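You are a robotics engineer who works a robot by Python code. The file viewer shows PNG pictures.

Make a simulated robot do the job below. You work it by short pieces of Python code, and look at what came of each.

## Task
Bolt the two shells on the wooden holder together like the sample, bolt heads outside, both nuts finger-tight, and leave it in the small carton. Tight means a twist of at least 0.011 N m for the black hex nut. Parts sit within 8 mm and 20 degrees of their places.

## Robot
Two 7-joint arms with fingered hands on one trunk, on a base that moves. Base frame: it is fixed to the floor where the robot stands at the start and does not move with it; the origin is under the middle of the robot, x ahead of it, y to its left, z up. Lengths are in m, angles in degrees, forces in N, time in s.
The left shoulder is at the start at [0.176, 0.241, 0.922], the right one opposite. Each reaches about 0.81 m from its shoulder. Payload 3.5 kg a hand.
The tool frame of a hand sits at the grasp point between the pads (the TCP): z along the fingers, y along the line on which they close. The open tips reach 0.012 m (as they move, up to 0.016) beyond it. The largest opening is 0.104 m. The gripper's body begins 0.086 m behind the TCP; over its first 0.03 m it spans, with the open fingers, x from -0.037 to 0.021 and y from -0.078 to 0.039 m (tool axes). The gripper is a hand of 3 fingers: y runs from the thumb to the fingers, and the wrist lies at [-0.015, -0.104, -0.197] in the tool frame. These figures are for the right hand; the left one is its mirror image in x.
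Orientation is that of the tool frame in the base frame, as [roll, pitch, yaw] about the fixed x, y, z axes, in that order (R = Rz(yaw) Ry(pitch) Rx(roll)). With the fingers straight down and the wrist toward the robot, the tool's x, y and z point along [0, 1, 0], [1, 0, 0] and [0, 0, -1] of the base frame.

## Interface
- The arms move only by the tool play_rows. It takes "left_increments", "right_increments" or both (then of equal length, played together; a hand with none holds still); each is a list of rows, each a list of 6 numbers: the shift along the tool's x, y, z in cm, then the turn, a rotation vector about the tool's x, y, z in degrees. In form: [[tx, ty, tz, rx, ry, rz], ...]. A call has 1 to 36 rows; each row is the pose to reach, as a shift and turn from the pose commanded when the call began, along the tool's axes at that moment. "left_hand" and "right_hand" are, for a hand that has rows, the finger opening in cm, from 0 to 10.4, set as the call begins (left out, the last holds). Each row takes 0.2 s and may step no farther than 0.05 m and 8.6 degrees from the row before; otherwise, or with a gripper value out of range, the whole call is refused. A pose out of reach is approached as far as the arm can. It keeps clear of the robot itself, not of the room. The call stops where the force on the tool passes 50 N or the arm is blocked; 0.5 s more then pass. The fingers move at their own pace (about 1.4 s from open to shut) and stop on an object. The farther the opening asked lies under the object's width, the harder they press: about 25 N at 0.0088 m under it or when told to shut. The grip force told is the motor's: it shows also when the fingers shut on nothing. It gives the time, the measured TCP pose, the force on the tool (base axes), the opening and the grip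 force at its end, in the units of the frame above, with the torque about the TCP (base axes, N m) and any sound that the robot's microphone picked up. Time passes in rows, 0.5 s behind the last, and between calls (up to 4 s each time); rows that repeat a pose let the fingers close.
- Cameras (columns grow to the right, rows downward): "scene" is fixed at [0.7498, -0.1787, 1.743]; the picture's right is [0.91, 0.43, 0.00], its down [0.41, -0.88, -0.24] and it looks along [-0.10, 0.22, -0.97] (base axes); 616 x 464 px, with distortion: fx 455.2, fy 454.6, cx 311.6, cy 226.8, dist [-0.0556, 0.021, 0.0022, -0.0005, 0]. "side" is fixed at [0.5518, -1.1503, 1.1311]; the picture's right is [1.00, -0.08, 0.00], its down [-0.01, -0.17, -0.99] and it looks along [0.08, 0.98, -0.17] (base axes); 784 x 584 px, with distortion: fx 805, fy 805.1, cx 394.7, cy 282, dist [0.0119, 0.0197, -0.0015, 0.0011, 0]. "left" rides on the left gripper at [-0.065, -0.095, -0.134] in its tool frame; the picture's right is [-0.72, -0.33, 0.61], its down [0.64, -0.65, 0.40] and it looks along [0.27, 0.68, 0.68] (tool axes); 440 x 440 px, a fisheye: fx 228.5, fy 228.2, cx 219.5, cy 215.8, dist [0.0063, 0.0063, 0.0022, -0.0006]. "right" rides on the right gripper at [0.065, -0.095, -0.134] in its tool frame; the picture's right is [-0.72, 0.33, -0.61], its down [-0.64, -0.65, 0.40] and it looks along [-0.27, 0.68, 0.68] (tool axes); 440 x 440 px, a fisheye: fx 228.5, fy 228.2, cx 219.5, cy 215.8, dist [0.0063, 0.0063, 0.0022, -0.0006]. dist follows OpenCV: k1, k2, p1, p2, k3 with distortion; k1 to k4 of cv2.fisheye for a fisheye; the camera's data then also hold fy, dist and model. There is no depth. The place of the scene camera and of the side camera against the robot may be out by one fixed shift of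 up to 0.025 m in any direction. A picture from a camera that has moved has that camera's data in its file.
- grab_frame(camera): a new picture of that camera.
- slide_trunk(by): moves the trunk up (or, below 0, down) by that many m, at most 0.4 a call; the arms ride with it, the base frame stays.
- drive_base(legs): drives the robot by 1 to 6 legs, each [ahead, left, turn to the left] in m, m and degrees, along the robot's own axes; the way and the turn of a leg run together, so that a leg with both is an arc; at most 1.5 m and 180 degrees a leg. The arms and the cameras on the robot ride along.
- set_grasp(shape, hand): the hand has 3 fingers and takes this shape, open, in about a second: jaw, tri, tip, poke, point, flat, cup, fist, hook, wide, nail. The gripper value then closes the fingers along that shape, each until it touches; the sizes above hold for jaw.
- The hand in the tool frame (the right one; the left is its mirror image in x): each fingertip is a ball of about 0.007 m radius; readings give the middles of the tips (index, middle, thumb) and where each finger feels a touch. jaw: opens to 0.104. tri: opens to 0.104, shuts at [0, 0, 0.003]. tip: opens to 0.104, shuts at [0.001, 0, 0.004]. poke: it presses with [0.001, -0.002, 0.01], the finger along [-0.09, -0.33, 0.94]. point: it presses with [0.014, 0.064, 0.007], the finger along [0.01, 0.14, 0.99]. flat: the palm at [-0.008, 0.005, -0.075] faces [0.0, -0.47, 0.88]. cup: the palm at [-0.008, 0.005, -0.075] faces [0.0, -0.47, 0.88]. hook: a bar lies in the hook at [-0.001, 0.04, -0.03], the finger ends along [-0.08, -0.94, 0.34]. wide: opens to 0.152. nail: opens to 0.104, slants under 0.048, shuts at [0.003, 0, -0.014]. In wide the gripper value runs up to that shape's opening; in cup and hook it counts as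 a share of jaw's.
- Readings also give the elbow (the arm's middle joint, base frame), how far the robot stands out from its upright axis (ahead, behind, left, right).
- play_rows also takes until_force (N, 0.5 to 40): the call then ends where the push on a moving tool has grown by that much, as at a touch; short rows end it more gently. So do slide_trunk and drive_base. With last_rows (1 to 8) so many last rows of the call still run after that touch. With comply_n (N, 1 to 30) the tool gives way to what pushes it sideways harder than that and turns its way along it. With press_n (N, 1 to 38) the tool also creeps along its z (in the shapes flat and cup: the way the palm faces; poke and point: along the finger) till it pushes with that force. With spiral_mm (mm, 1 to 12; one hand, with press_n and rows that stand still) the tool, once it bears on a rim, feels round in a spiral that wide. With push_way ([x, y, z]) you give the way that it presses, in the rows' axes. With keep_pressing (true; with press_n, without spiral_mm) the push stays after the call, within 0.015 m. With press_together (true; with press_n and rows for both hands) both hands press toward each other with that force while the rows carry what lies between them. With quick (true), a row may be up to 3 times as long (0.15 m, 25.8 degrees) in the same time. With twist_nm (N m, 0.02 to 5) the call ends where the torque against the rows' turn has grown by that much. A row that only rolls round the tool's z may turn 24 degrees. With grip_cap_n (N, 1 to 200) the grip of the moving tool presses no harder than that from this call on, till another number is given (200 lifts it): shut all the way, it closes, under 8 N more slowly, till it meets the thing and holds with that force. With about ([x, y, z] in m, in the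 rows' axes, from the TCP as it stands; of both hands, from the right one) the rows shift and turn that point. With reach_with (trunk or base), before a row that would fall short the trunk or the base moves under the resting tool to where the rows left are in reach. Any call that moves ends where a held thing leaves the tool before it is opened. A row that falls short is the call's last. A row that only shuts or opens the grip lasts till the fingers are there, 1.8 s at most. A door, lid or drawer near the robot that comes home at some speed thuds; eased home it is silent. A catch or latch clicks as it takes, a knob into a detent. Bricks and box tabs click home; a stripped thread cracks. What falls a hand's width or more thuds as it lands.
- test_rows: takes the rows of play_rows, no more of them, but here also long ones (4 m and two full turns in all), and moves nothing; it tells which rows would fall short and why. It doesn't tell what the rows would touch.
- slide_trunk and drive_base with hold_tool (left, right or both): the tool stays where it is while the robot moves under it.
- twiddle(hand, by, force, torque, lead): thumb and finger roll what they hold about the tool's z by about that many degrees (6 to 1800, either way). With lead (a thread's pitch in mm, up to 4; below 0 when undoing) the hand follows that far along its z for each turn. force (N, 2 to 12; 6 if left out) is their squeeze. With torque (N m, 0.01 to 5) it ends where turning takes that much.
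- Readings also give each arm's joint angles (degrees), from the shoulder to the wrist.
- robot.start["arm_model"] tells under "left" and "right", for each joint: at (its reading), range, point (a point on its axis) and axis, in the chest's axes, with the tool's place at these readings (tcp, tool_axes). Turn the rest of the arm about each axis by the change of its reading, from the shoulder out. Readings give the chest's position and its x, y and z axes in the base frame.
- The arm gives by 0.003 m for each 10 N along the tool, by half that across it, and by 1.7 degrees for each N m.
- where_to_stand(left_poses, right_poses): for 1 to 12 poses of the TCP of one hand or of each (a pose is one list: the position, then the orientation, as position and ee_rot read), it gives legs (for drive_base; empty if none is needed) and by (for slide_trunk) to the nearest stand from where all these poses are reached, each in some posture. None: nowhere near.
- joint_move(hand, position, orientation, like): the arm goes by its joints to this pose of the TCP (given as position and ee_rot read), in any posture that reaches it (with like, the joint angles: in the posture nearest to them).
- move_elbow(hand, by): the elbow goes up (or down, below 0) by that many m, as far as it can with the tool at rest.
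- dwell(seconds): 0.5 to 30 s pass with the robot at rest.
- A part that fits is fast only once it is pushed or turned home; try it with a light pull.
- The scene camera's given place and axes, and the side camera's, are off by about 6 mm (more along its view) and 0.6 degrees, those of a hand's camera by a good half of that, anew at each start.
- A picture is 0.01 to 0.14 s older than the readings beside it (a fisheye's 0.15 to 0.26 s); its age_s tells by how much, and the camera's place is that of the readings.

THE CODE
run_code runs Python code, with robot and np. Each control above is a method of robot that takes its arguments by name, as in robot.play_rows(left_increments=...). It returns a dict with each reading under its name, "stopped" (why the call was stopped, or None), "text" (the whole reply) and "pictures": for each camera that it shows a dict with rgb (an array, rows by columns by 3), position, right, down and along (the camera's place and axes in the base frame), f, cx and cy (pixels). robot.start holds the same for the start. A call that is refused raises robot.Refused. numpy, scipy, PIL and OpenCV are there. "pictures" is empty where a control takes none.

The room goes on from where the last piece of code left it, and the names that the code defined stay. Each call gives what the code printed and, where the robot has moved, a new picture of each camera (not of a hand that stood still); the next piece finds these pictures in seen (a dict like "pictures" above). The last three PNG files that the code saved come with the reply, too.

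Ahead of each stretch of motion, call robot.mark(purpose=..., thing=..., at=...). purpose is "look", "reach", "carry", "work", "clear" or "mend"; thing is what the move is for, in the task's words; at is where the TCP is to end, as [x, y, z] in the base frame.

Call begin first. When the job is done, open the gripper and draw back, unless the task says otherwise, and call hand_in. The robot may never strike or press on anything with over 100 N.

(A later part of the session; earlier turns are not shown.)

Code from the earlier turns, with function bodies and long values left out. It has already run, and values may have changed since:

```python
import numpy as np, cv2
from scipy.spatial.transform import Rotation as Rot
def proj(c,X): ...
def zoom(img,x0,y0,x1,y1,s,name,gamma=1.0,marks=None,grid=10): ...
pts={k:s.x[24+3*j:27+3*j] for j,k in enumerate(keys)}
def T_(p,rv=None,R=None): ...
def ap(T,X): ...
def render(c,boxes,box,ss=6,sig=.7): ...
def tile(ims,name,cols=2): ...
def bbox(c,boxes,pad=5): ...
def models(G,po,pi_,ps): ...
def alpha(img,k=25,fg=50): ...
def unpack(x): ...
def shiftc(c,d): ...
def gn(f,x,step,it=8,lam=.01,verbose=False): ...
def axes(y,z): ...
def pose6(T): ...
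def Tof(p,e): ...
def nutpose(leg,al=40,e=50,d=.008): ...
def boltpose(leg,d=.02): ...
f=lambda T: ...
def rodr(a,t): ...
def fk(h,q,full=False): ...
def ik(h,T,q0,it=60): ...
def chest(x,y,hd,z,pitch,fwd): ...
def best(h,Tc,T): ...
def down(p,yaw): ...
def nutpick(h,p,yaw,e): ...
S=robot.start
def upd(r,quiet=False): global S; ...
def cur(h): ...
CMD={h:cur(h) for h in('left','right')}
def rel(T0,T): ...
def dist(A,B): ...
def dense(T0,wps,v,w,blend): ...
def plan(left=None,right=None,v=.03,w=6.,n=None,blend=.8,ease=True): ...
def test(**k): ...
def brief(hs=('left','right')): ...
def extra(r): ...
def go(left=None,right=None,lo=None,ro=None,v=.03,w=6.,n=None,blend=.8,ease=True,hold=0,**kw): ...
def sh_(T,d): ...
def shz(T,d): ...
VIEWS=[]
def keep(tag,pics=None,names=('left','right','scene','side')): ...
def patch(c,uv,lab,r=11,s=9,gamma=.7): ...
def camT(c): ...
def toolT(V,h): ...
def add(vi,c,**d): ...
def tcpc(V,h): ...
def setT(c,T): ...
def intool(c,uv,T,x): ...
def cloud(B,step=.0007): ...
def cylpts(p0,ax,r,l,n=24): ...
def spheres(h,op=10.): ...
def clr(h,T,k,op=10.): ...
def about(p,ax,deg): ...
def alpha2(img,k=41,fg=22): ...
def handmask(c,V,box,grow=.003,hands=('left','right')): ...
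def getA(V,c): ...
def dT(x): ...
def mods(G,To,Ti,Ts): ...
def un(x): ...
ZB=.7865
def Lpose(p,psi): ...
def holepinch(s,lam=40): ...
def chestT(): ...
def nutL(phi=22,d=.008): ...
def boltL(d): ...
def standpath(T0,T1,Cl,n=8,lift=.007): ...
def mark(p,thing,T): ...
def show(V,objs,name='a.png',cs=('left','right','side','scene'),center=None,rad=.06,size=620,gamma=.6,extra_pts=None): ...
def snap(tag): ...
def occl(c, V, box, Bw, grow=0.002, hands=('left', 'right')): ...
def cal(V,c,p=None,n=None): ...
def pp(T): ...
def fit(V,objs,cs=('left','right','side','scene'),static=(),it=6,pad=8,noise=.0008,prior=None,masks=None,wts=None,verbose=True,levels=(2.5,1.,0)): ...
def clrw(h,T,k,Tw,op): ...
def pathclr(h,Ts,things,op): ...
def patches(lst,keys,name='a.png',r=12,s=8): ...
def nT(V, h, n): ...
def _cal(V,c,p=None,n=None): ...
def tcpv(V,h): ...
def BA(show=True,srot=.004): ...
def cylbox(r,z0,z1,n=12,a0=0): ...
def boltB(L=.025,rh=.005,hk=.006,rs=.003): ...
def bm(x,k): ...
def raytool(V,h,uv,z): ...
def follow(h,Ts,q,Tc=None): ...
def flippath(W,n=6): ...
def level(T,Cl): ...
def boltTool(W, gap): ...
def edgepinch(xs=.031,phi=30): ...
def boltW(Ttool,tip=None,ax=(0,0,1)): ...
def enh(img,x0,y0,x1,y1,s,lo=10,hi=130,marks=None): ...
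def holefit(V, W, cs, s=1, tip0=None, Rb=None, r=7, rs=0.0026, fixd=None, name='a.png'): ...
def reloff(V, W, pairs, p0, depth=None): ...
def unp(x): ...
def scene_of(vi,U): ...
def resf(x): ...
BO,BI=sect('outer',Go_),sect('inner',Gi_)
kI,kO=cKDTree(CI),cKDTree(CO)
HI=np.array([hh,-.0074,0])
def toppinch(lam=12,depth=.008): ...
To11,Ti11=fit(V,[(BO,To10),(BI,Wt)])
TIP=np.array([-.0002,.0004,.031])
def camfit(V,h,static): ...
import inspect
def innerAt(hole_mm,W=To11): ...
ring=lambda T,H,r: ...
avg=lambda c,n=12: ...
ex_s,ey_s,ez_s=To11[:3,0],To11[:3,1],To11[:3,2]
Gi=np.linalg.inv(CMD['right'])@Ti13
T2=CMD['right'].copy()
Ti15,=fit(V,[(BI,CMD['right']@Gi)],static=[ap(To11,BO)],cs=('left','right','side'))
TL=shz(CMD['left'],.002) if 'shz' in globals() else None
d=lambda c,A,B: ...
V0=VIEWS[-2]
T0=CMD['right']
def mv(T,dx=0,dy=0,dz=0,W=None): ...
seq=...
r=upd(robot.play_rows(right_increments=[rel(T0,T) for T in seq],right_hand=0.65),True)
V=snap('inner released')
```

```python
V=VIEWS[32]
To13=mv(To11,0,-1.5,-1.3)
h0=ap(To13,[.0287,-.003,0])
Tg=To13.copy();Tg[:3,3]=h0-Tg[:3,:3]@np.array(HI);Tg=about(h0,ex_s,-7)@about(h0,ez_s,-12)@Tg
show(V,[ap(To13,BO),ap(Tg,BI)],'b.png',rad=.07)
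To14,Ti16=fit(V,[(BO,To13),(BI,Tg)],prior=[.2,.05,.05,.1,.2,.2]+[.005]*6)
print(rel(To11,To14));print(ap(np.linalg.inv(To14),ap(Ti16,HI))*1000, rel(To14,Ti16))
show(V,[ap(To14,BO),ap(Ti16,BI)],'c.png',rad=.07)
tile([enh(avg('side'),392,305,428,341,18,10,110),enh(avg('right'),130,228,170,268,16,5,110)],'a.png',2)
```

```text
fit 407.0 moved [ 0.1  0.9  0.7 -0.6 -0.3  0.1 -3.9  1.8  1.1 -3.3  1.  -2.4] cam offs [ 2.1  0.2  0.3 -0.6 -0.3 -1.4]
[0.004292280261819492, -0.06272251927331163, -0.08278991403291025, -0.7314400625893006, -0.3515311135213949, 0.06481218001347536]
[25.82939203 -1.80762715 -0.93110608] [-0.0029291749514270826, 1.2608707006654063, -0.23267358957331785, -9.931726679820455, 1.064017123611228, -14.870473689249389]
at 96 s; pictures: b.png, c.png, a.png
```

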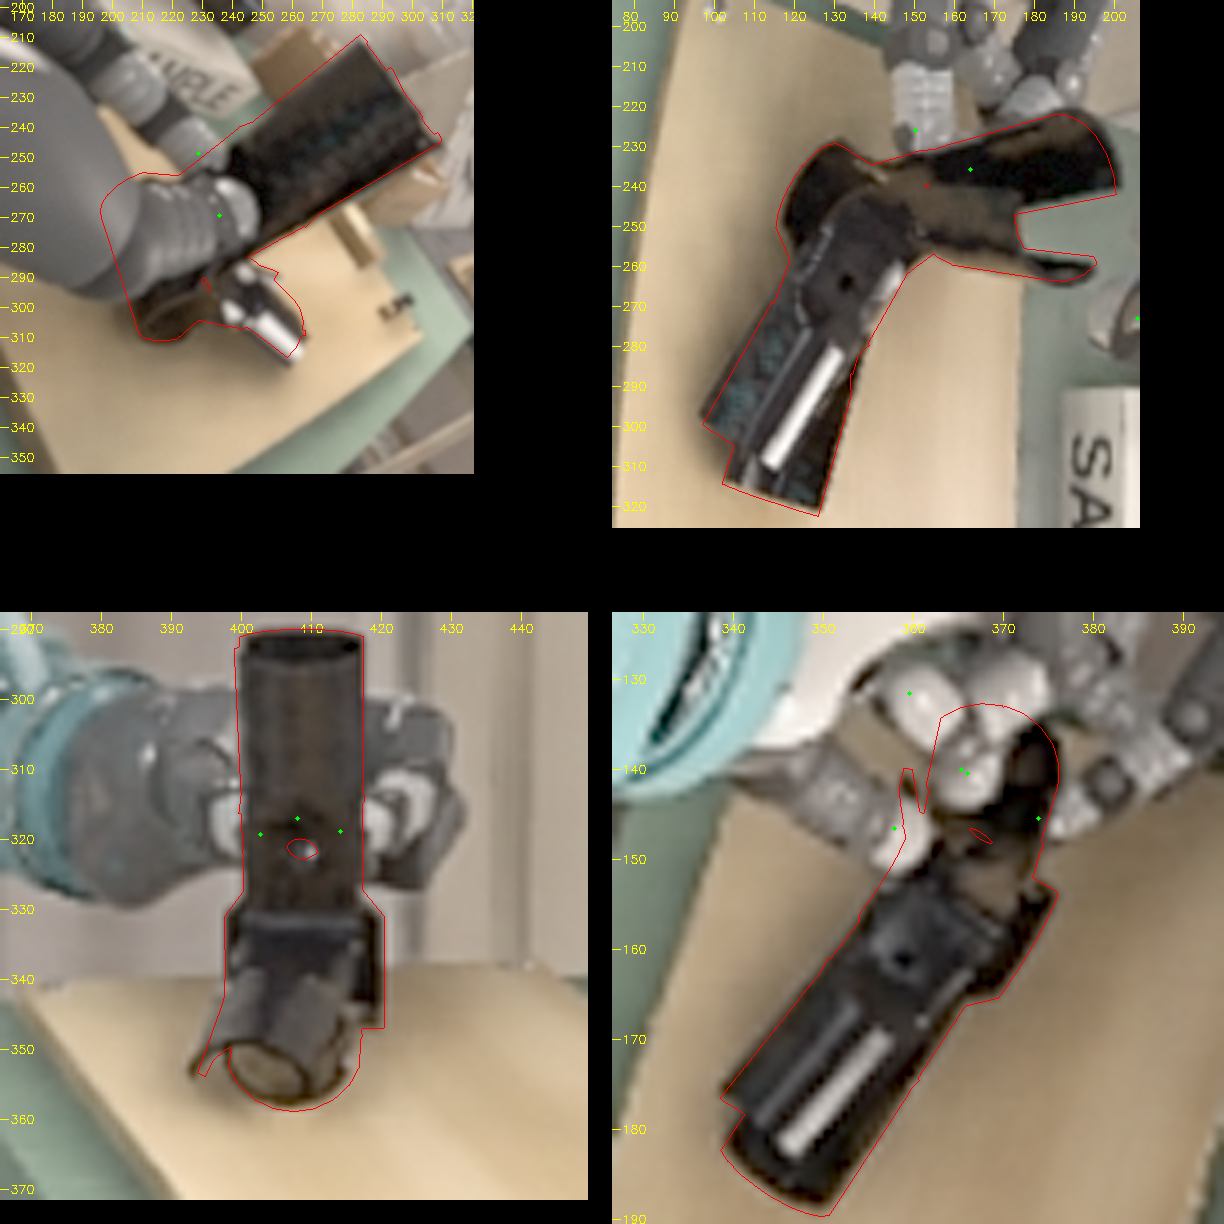

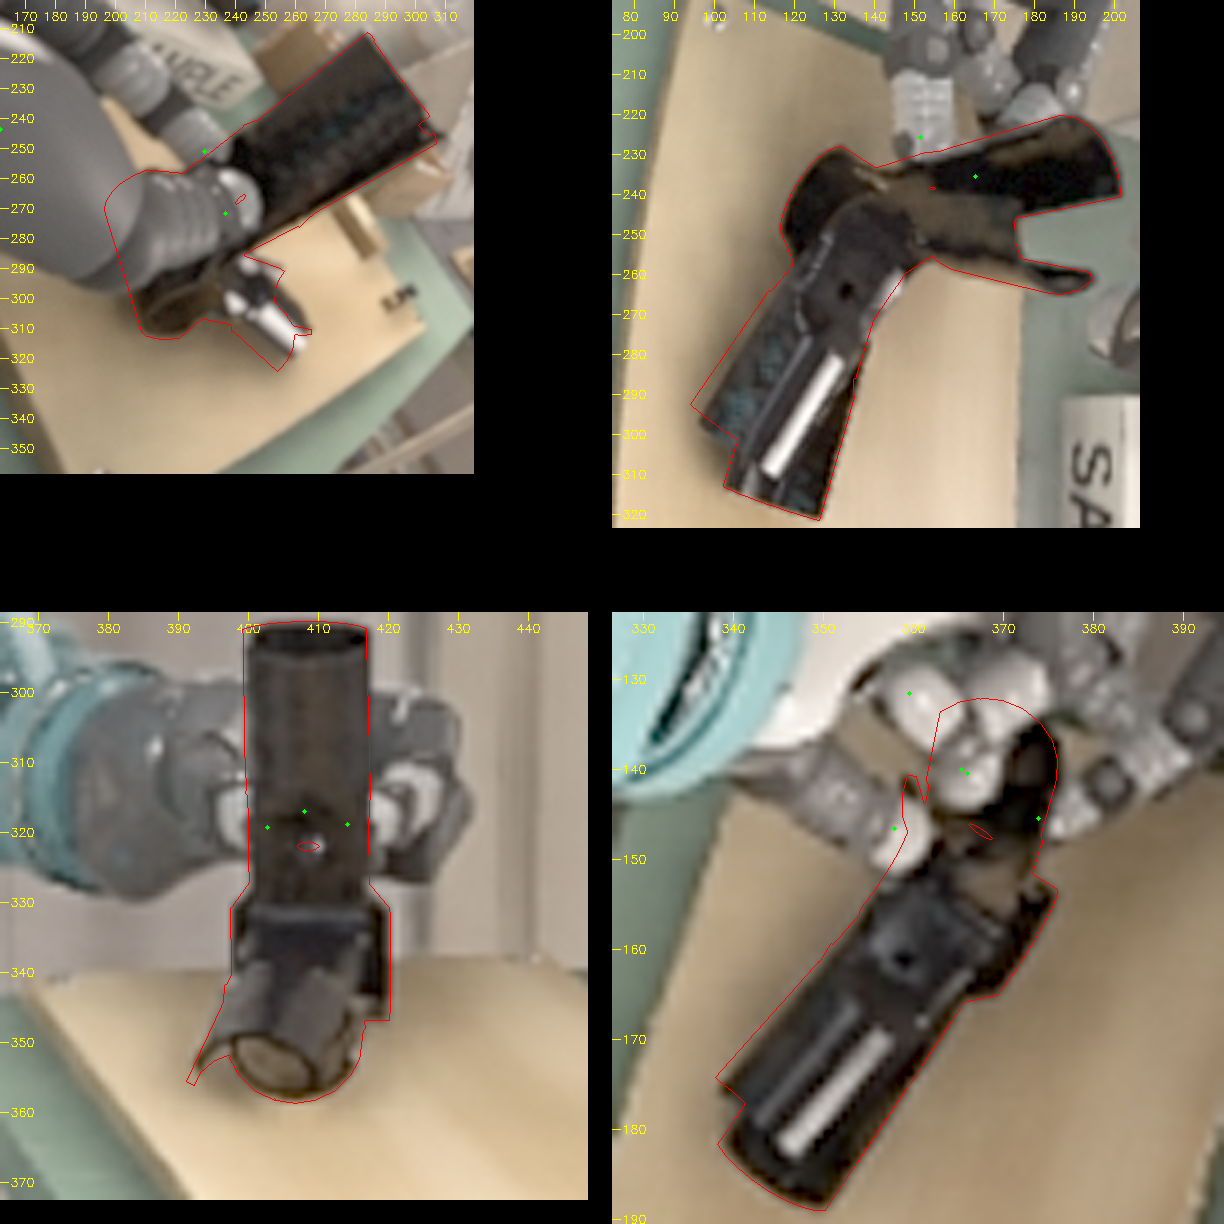

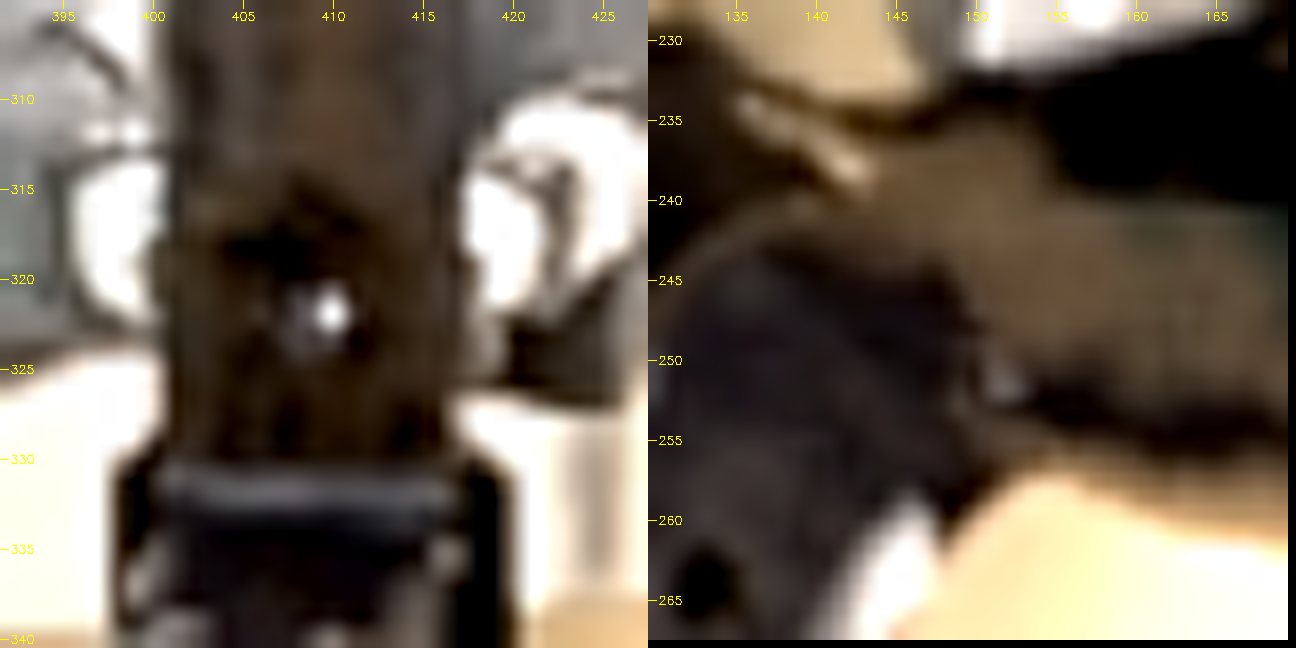

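```python
h0=ap(To13,[.0282,-.0025,0])
Ti16=To13.copy();Ti16[:3,3]=h0-Ti16[:3,:3]@np.array(HI);Ti16=about(h0,ex_s,-8)@about(h0,ez_s,-13)@Ti16
To14=To13
V13=VIEWS[13]
tile([zoom(V13['left']['rgb'],265,225,325,320,8,None,.7),zoom(avg('side'),405,365,445,400,16,None,.7),zoom(avg('scene'),300,235,335,275,16,None,.7)],'a.png',3)
```

```text
at 96 s; pictures: a.png
```

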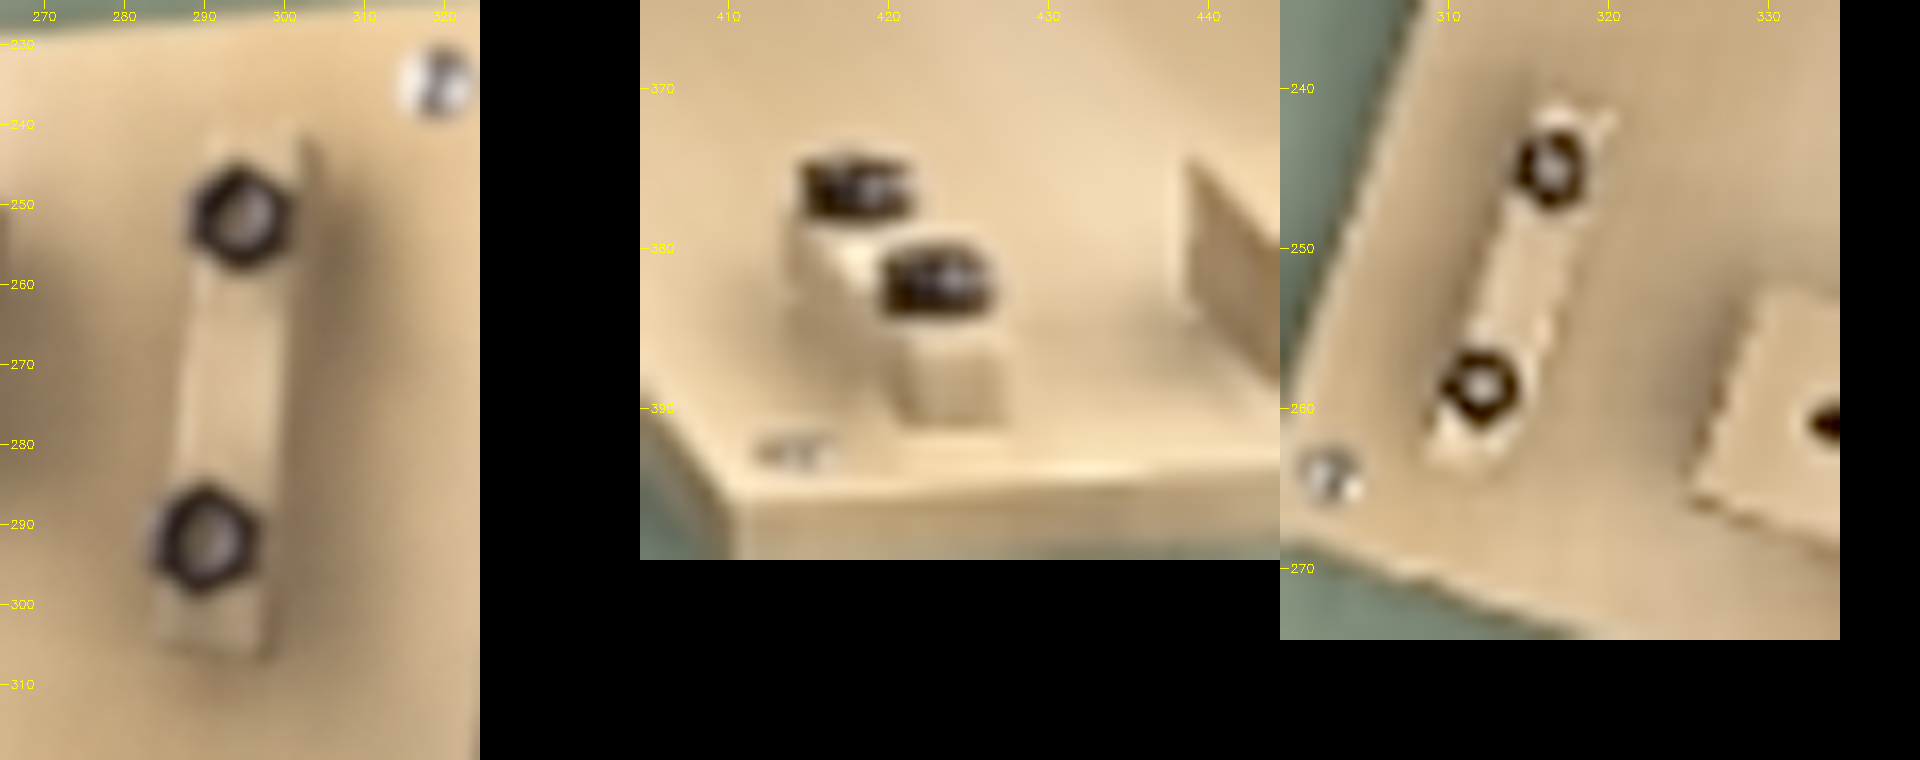

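```python
V=VIEWS[32]
cS=cal(V,'side');cR=cal(V,'right')
tipw=ap(tcpc(V,'left'),TIP)
print('tip by left model',ap(np.linalg.inv(To14),tipw)*1000,proj(cS,tipw),proj(cR,tipw))
for p in ([29,-8,0],[29,-7,0],[29,-8,-1],[28,-8,0]):
    w=ap(To14,np.array(p)/1000);print(p,proj(cS,w).round(1),proj(cR,w).round(1))
def nutAt(c,phi,W,off=.0015):
    # nut centre c (world), axis along W's y; ball centres off behind the nut's mid-plane
    f_=np.radians(phi);z=W[:3,:3]@np.array([-np.sin(f_),np.cos(f_),0]);R=axes(-W[:3,2],z)
    return T_(c-W[:3,1]*off-.0035*z,R=R)
for phi in (0,5,10,15,20,25):
    row=[]
    for yy in (-10.5,-8.5):
        T=nutAt(ap(To14,np.array([29,yy,0])/1000),phi,To14)
        row+=[clrw('right',T,kI,Ti16,10),clrw('right',T,kO,To14,10),round(clr('right',T,kO,10)[1]-ZB*1000,1)]
    s=spheres('right',10);X=ap(np.linalg.inv(Ti16)@T,s[:,:3]);dd=(kI.query(X)[0]-s[:,3])*1000
    q,e,m=best('right',chestT(),T)
    print(phi,row,'chains',dd.reshape(-1,8).min(1).round(1),np.round(q),round(e,4),round(m,1))
for roll in (-120,-90,-70,-50,-30,0,20,30,40,50,60):
    T=CMD['left']@T_([0,0,0],R=Rot.from_euler('z',roll,degrees=True).as_matrix())
    s=spheres('left',10);X=ap(T,s[:,:3]);
    onb=X[:,1]-s[:,3]<.2645+(X[:,0]-.608)*.126;ont=X[:,1]-s[:,3]<.30
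    q,e,m=follow('left',[T],np.array(S['left_joint angles']))[0]
    print(roll,'board',((X[onb,2]-s[onb,3]).min()-ZB).round(4),'table',((X[ont,2]-s[ont,3]).min()-.778).round(4),'outer',clrw('left',T,kO,To14,10),np.round(q),round(e,4),round(m,1))
```

```text
tip by left model [28.66233511 -8.72306033 -0.83554518] [[409.02594197 322.62103396]] [[152.37691701 254.86852258]]
[29, -8, 0] [[408.6 322.3]] [[152.2 253.9]]
[29, -7, 0] [[408.6 322.2]] [[152.4 253. ]]
[29, -8, -1] [[409.1 322.3]] [[152.9 254.3]]
[28, -8, 0] [[408.6 322.9]] [[151.6 254. ]]
0 [-0.9, 11.6, np.float64(8.1), -2.8, 9.6, np.float64(8.1)] chains [-2.8 10.5 33.5  0.7 15.7 26.9 28.   7.4  7.4 22.7 31.8 46.8] [  36.   18.  -72.   88. -114.  -12. -125.] 0.0 41.4
5 [-0.9, 11.6, np.float64(19.4), -2.8, 9.6, np.float64(19.4)] chains [-2.8 10.  32.6  0.7 14.8 31.8 33.6 10.4 10.4 24.9 36.6 52.3] [  27.   15.  -58.   92. -124.    2. -127.] 0.0 38.4
10 [-0.9, 11.6, np.float64(30.8), -2.8, 9.6, np.float64(30.8)] chains [-2.8  9.3 31.2  0.6 14.  35.6 39.2 13.5 13.5 27.1 41.9 58.1] [ 21.  11. -49.  96.  49. -14.  51.] 0.0 34.4
15 [-0.9, 11.6, np.float64(36.9), -2.8, 9.6, np.float64(36.9)] chains [-2.8  8.6 29.6  0.6 13.1 39.3 44.8 16.5 16.5 29.3 47.3 63.9] [ 20.  10. -46.  99.  38. -22.  56.] 0.0 32.7
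20 [-0.8, 11.6, np.float64(38.7), -2.8, 9.6, np.float64(38.7)] chains [-2.8  7.9 27.8  0.6 12.2 39.6 50.3 19.5 19.5 31.6 52.9 65.7] [ 20.   9. -46. 102.  30. -29.  61.] 0.0 32.0
25 [-0.8, 11.6, np.float64(38.8), -2.8, 9.6, np.float64(38.8)] chains [-2.8  7.2 25.9  0.6 11.2 37.1 48.3 22.4 22.4 33.5 58.6 61.6] [ 21.   9. -47. 104.  24. -35.  65.] 0.0 31.6
-120 board 0.0063 table 0.0111 outer -2.1 [ 28.  40. -21.  91. 102. -91. 130.] 0.0 23.7
-90 board 0.004 table 0.012 outer -4.5 [ 15.  43. -14. 105.  91. -74. 112.] 0.0 39.1
-70 board 0.0024 table 0.0106 outer -3.8 [  6.  42.  -9. 111.  86. -62.  96.] 0.0 33.4
-50 board 0.0052 table 0.0133 outer -1.6 [ -1.  38.  -5. 112.  85. -50.  76.] 0.0 31.6
-30 board 0.0117 table 0.0197 outer 1.2 [ -5.  30.  -1. 110.  91. -44.  46.] 0.0 33.8
0 board 0.0267 table 0.0349 outer 1.1 [ -5.  14.   9. 100. 108. -53.  -3.] 0.0 36.9
20 board 0.0281 table 0.0338 outer 1.1 [  0.   8.  13.  90. 117. -65. -31.] 0.0 30.5
30 board 0.0227 table 0.0287 outer 1.1 [  3.   6.  15.  84. 120. -72. -43.] 0.0 28.9
40 board 0.0178 table 0.0239 outer 1.1 [  7.   5.  16.  78. 123. -79. -54.] 0.0 28.0
50 board 0.0133 table 0.0196 outer -0.2 [ 11.   5.  17.  72. 125. -86. -64.] 0.0 27.9
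60 board 0.0096 table 0.0159 outer -1.6 [ 15.   5.  17.  65. 126. -93. -74.] 0.0 21.6
at 96 s; pictures: none, as the robot has not moved
```

```python
Rz_=lambda a:Rot.from_euler('z',a,degrees=True).as_matrix()
Rx_=lambda a:Rot.from_euler('x',a,degrees=True).as_matrix()
Ry_=lambda a:Rot.from_euler('y',a,degrees=True).as_matrix()
MID=np.array([.0005,-.0007,.0030])   # middle between the right tips, tool frame
def nutgrasp(c,yaw,phi=20,tilt=-5,up=.0012):
    # nut frame N: z = its axis pointing away from the hand (down), y across the flats
    N=down(c,yaw);R=N[:3,:3]@Ry_(-phi)@Rx_(tilt)
    T=T_(np.array(c)+[0,0,up]-R@MID,R=R);return T,N
Tn,N1=nutgrasp(pts['n1'],7)
print(np.round(Tn,3),np.round(N1,3))
tips=np.array([[.0011,.0096,.0038],[-.0002,-.0109,.0021]]);print(ap(Tn,tips)-pts['n1'])
Gn=np.linalg.inv(Tn)@N1
def nutTool(c_mm,W=None,G=None):
    W=To14 if W is None else W;G=Gn if G is None else G
    N=T_(ap(W,np.array(c_mm)/1000),R=W[:3,:3]@axes([0,0,-1],[0,1,0]));return N@np.linalg.inv(G)
Th=shz(Tn,[0,0,-.035])
Tm=CMD['right'].copy();Tm[:3,:3]=Rot.from_rotvec(.4*Rot.from_matrix(Th[:3,:3]@Tm[:3,:3].T).as_rotvec()).as_matrix()@Tm[:3,:3];Tm[:3,3]=[.668,.10,.915]
P=plan(right=[Tm,Th])['right'];o=follow('right',P,np.array(S['right_joint angles']))
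for T,(q,e,m) in zip(P,o):print(T[:3,3].round(3),q.round(),round(e,4),round(m),clrw('right',T,kI,Ti16,20))
Tf=nutTool([29,-11,0])
P2=[Tn,sh_(Tn,[0,0,.03])]
for k in np.linspace(.1,1,10):
    T=T_(sh_(Tn,[0,0,.06])[:3,3]*(1-k)+k*mv(Tf,15,-40,0)[:3,3],R=Rot.from_rotvec(k*Rot.from_matrix(Tf[:3,:3]@Tn[:3,:3].T).as_rotvec()).as_matrix()@Tn[:3,:3]);P2.append(T)
P2.append(Tf)
for T,(q,e,m) in zip(P2,follow('right',P2,o[-1][0])):print(T[:3,3].round(3),q.round(),round(e,4),round(m),clrw('right',T,kI,Ti16,10))
test(right=[Tm,Th]);
```

```text
[[-0.115  0.985  0.128  0.668]
 [ 0.933  0.151 -0.328 -0.013]
 [-0.342  0.082 -0.936  0.803]
 [ 0.     0.     0.     1.   ]] [[-0.122  0.993  0.     0.668]
 [ 0.993  0.122  0.    -0.013]
 [ 0.     0.    -1.     0.798]
 [ 0.     0.     0.     1.   ]]
[[ 0.01018062  0.00185279  0.00108946]
 [-0.01008345 -0.0018982   0.00144654]]
[0.669 0.178 0.918] [ 82.   9. -81. 109.  47. -69.  17.] 0.0 32 25.0
[0.669 0.165 0.918] [ 82.  11. -81. 112.  45. -71.  21.] 0.0 32 26.6
[0.669 0.146 0.917] [ 82.  13. -82. 115.  42. -74.  26.] 0.0 29 36.1
[0.668 0.127 0.916] [ 82.  15. -82. 117.  39. -77.  32.] 0.0 27 51.0
[0.668 0.108 0.914] [ 83.  17. -83. 120.  37. -80.  37.] 0.0 24 65.8
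[0.668 0.091 0.907] [ 82.  19. -84. 121.  34. -83.  42.] 0.0 23 77.0
[0.667 0.075 0.896] [ 81.  20. -86. 122.  31. -85.  46.] 0.0 22 84.5
[0.666 0.06  0.884] [ 79.  21. -87. 122.  28. -88.  50.] 0.0 22 94.4
[0.666 0.045 0.872] [ 78.  22. -88. 122.  25. -91.  54.] 0.0 22 104.0
[0.665 0.03  0.86 ] [ 76.  22. -88. 122.  22. -93.  58.] 0.0 22 113.3
[0.664 0.014 0.848] [ 74.  23. -89. 121.  19. -96.  61.] 0.0 19 121.6
[0.664 0.004 0.84 ] [ 72.  23. -88. 121.  17. -98.  62.] 0.0 17 127.2
[ 0.664 -0.001  0.835] [ 71.  24. -88. 120.  16. -98.  63.] 0.0 17 130.2
[ 0.668 -0.013  0.803] [ 66.  26. -88. 117.  11. -93.  61.] 0.0 22 124.3
[ 0.668 -0.013  0.833] [ 67.  25. -84. 120.  14. -97.  59.] 0.0 18 139.2
[0.668 0.004 0.861] [ 68.  27. -78. 124.  19. -95.  62.] 0.0 20 141.2
[0.669 0.021 0.86 ] [ 64.  28. -75. 124.  20. -89.  66.] 0.0 20 124.6
[0.669 0.038 0.858] [ 60.  29. -72. 124.  20. -83.  70.] 0.0 20 107.8
[0.669 0.055 0.857] [ 55.  30. -68. 124.  19. -76.  73.] 0.0 20 91.5
[0.669 0.072 0.855] [ 49.  30. -64. 124.  18. -69.  75.] 0.0 20 76.0
[0.669 0.089 0.854] [ 43.  29. -60. 122.  17. -62.  77.] 0.0 22 61.7
[0.67  0.105 0.852] [ 37.  27. -56. 120.  16. -54.  79.] 0.0 24 49.4
[0.67  0.122 0.851] [ 30.  25. -53. 118.  15. -45.  79.] 0.0 26 40.6
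[0.67  0.139 0.849] [ 25.  21. -50. 114.  16. -36.  80.] 0.0 30 35.7
[0.67  0.156 0.848] [ 21.  18. -48. 110.  17. -27.  79.] 0.0 34 29.8
[0.675 0.196 0.833] [ 19.  10. -49. 103.  13. -26.  77.] 0.0 33 0.0
13 every row is in reach
right fingertips at the last pose, as now bent (base frame): [[0.674, -0.001, 0.833], [0.654, 0.005, 0.885], [0.654, -0.004, 0.833]]
at 96 s; pictures: scene, side
```

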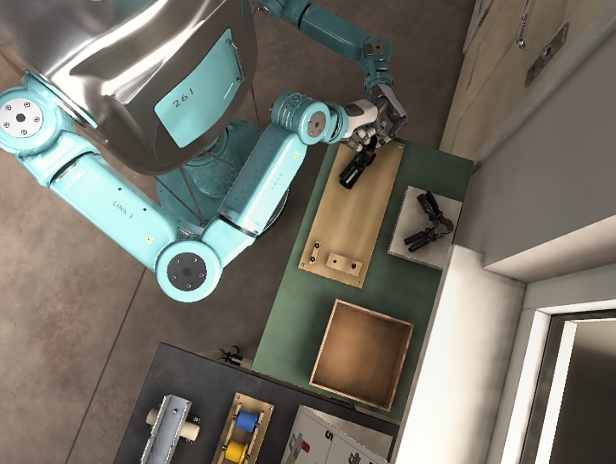

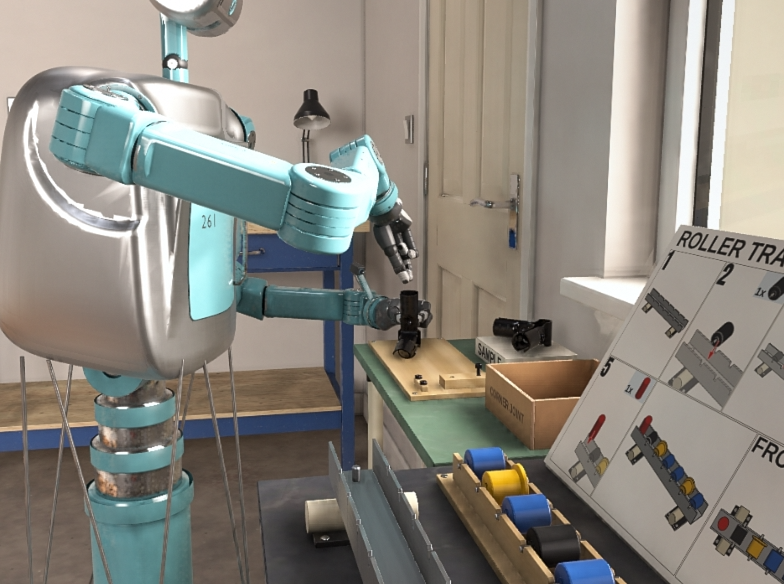

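```python
Tn,N1=nutgrasp(pts['n1'],5)
Th=sh_(Tn,[-.001,.004,.022])
mark('reach','nut 1',Tn)
r=go(right=[Tm,Th],ro=2.0,v=.03,hold=1)
V=snap('over nut 1')
cR=cal(V,'right');cS=cal(V,'side');cC=cal(V,'scene')
tp=ap(tcpc(V,'right'),np.array(S['right_fingertips'])[[0,2]])
P_=np.array([pts['n1'],pts['n2'],tp[0],tp[1]])
def zc(c,img,P_,rad,s,g=.7):
    u=proj(c,P_);m=u.mean(0).astype(int);return zoom(img,m[0]-rad,m[1]-rad,m[0]+rad,m[1]+rad,s,None,g,marks=u)
print(proj(cR,P_).round(1),proj(cS,P_).round(1),proj(cC,P_).round(1),sep='\n')
tile([zc(cR,avg('right'),P_,55,7),zc(cS,avg('side'),P_,32,12),zc(cC,avg('scene'),P_,24,16)],'a.png',3)
```

```text
t 99.5
  + left_touch : [[-0.0018, 0.0052, 0.0034], None, [-0.0003, -0.0049, 0.0033]]
  + right joints allow a turn about the tool's z of : [30.0, -230.0]
right pos [0.6677, -0.0085, 0.825] rot [175.0, 19.9, 95.0] F [-0.6, 0.1, 0.6] M [-0.02, 0.0, -0.02] open 0.0181 grip 0.2 
   tips [[0.0002, 0.017, 0.0031], [-0.0092, -0.0036, -0.0468], [0.0001, -0.0181, 0.0031]] q [65.7, 24.2, -84.0, 118.6, 12.3, -98.0, 59.9] err(tool mm,deg) [ 0.1  0.5 -0.3 -0.   0.1  0. ]
over nut 1 33 left cam-cmd [-1.   1.7 -0.1] read-cmd [-0.2  0.1  0.5] rot [ 0.2 -0.1 -0.4]
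over nut 1 33 right cam-cmd [ 0.6 -0.1  0.8] read-cmd [0.5 0.3 0.3] rot [-0.1  0.2  0. ]
[[187.7 268.3]
 [206.2 288.8]
 [217.5 245.3]
 [201.2 281.3]]
[[417.8 376.3]
 [422.6 382. ]
 [429.  358.1]
 [405.7 361.3]]
[[316.5 245.1]
 [311.9 258.6]
 [325.4 243.8]
 [309.1 238.7]]
at 100 s; pictures: scene, right, side
```

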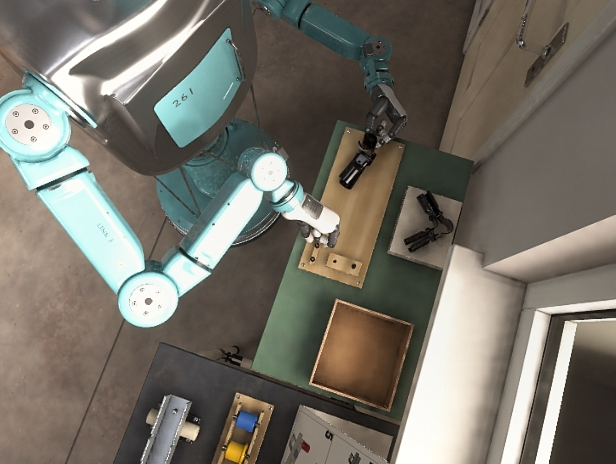

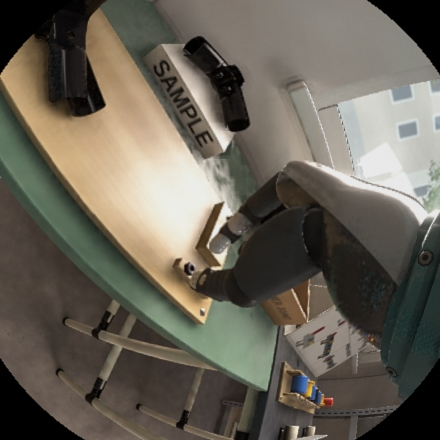

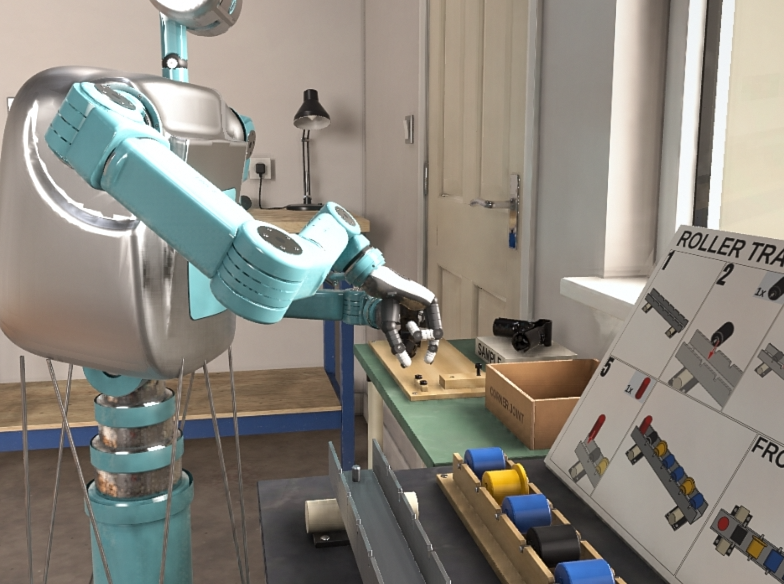

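View /workdir/runs/start0/a.png

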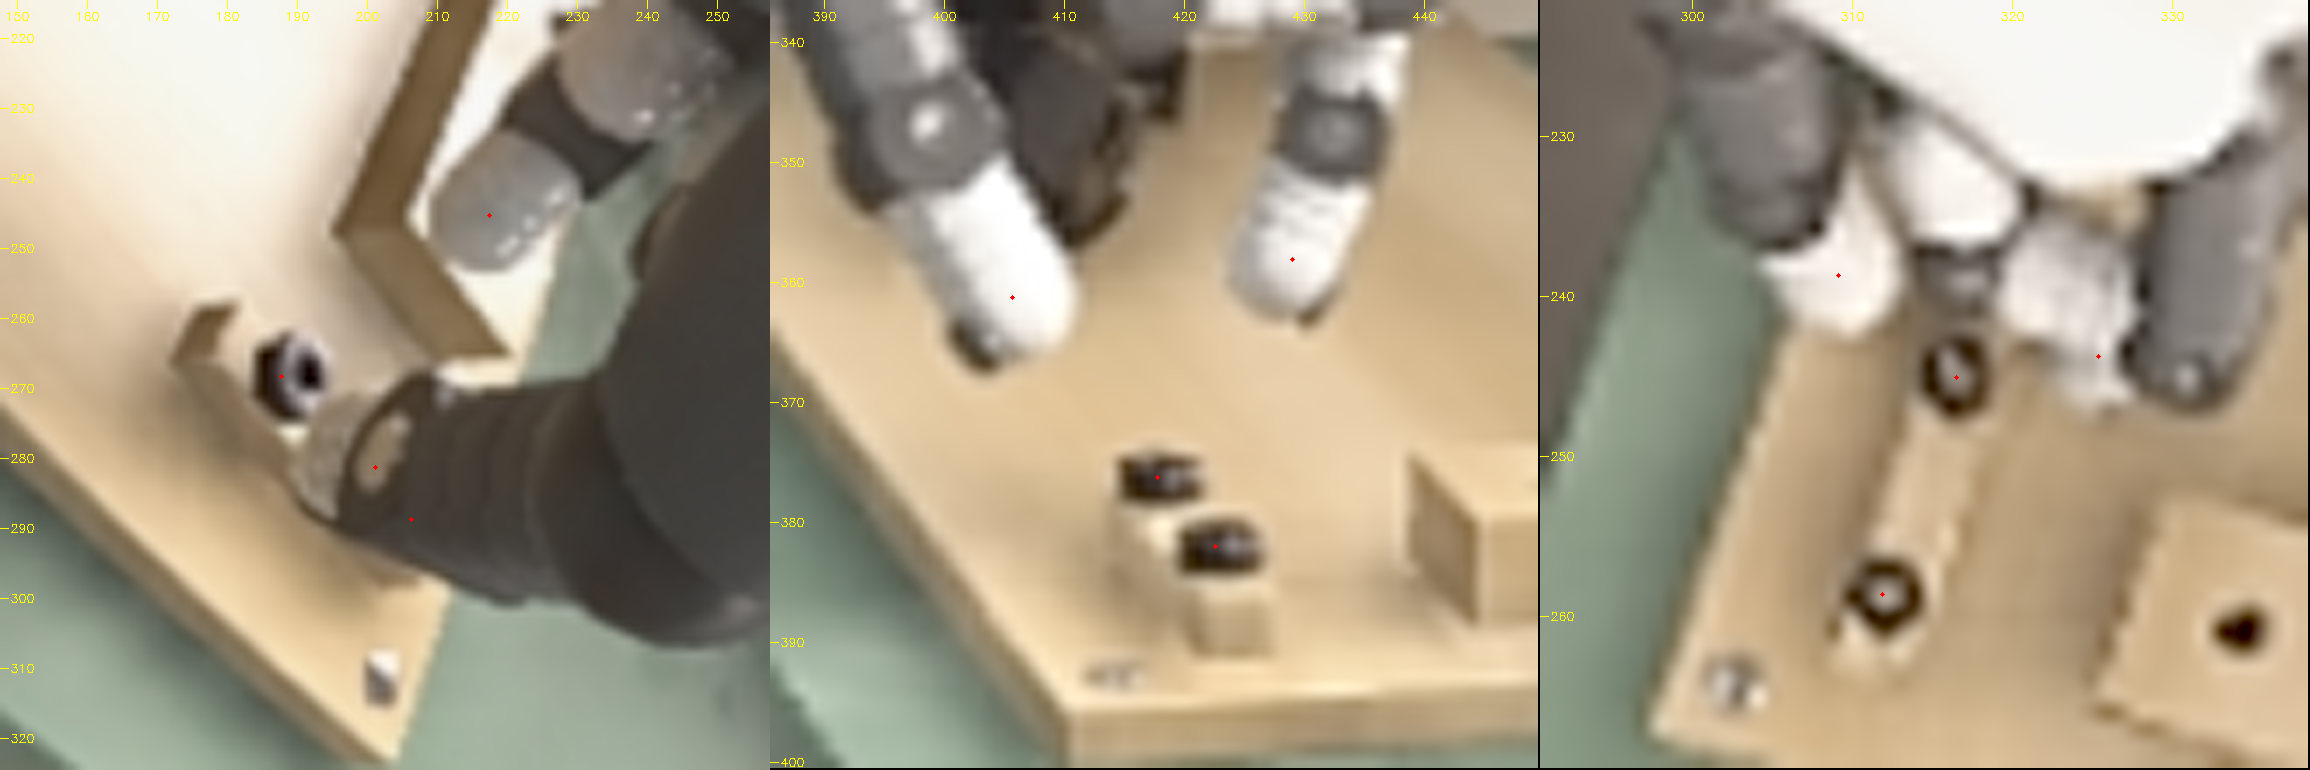

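```python
Tn1=sh_(Tn,[-.0002,-.0004,-.0002])
mark('reach','nut 1',Tn1)
r=go(right=[Tn1],n=4,hold=1)
V=snap('at nut 1')
def nutlook(V,c,others=(),name='a.png'):
    cR=cal(V,'right');cS=cal(V,'side');cC=cal(V,'scene')
    tp=ap(tcpc(V,'right'),np.array(S['right_fingertips'])[[0,2]])
    P_=np.array([c,tp[0],tp[1],*others]);print('tips-nut',((tp-c)*1000).round(1))
    print(proj(cR,P_).round(1).tolist(),proj(cS,P_).round(1).tolist(),proj(cC,P_).round(1).tolist(),sep='\n')
    tile([zc(cR,avg('right',6),P_[:3],32,10),zc(cS,avg('side',6),P_[:3],20,16),zc(cC,avg('scene',6),P_[:3],20,16)],name,3)
nutlook(V,pts['n1'])
```

```text
t 100.6
  + left_touch : [[-0.0022, 0.0058, 0.0047], None, [-0.0011, -0.0056, 0.003]]
  + right joints allow a turn about the tool's z of : [30.0, -230.0]
right pos [0.6677, -0.0139, 0.804] rot [175.1, 20.0, 95.1] F [0.2, 1.1, -0.4] M [-0.01, 0.0, 0.0] open 0.0181 grip 0.0 
   tips [[0.0002, 0.017, 0.0031], [-0.0092, -0.0036, -0.0468], [0.0001, -0.0181, 0.0031]] q [64.6, 25.0, -86.3, 116.4, 10.3, -94.6, 61.2] err(tool mm,deg) [-1.2 -0.3 -1.2  0.1  0.  -0.1]
at nut 1 34 left cam-cmd [-0.9  1.7 -0.1] read-cmd [-0.1 -0.   0.5] rot [ 0.2 -0.1 -0.4]
at nut 1 34 right cam-cmd [ 1.1 -0.1  1.5] read-cmd [-0.3 -0.7  1.5] rot [-0.   0.1 -0.1]
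tips-nut [[ 18.5   1.3   4. ]
 [-16.3  -2.9   1.1]]
[[206.1, 262.9], [217.5, 245.3], [201.2, 281.3]]
[[417.8, 376.3], [430.2, 373.1], [406.9, 376.4]]
[[316.5, 245.1], [324.8, 247.9], [308.9, 243.0]]
at 101 s; pictures: scene, right, side, a.png
```

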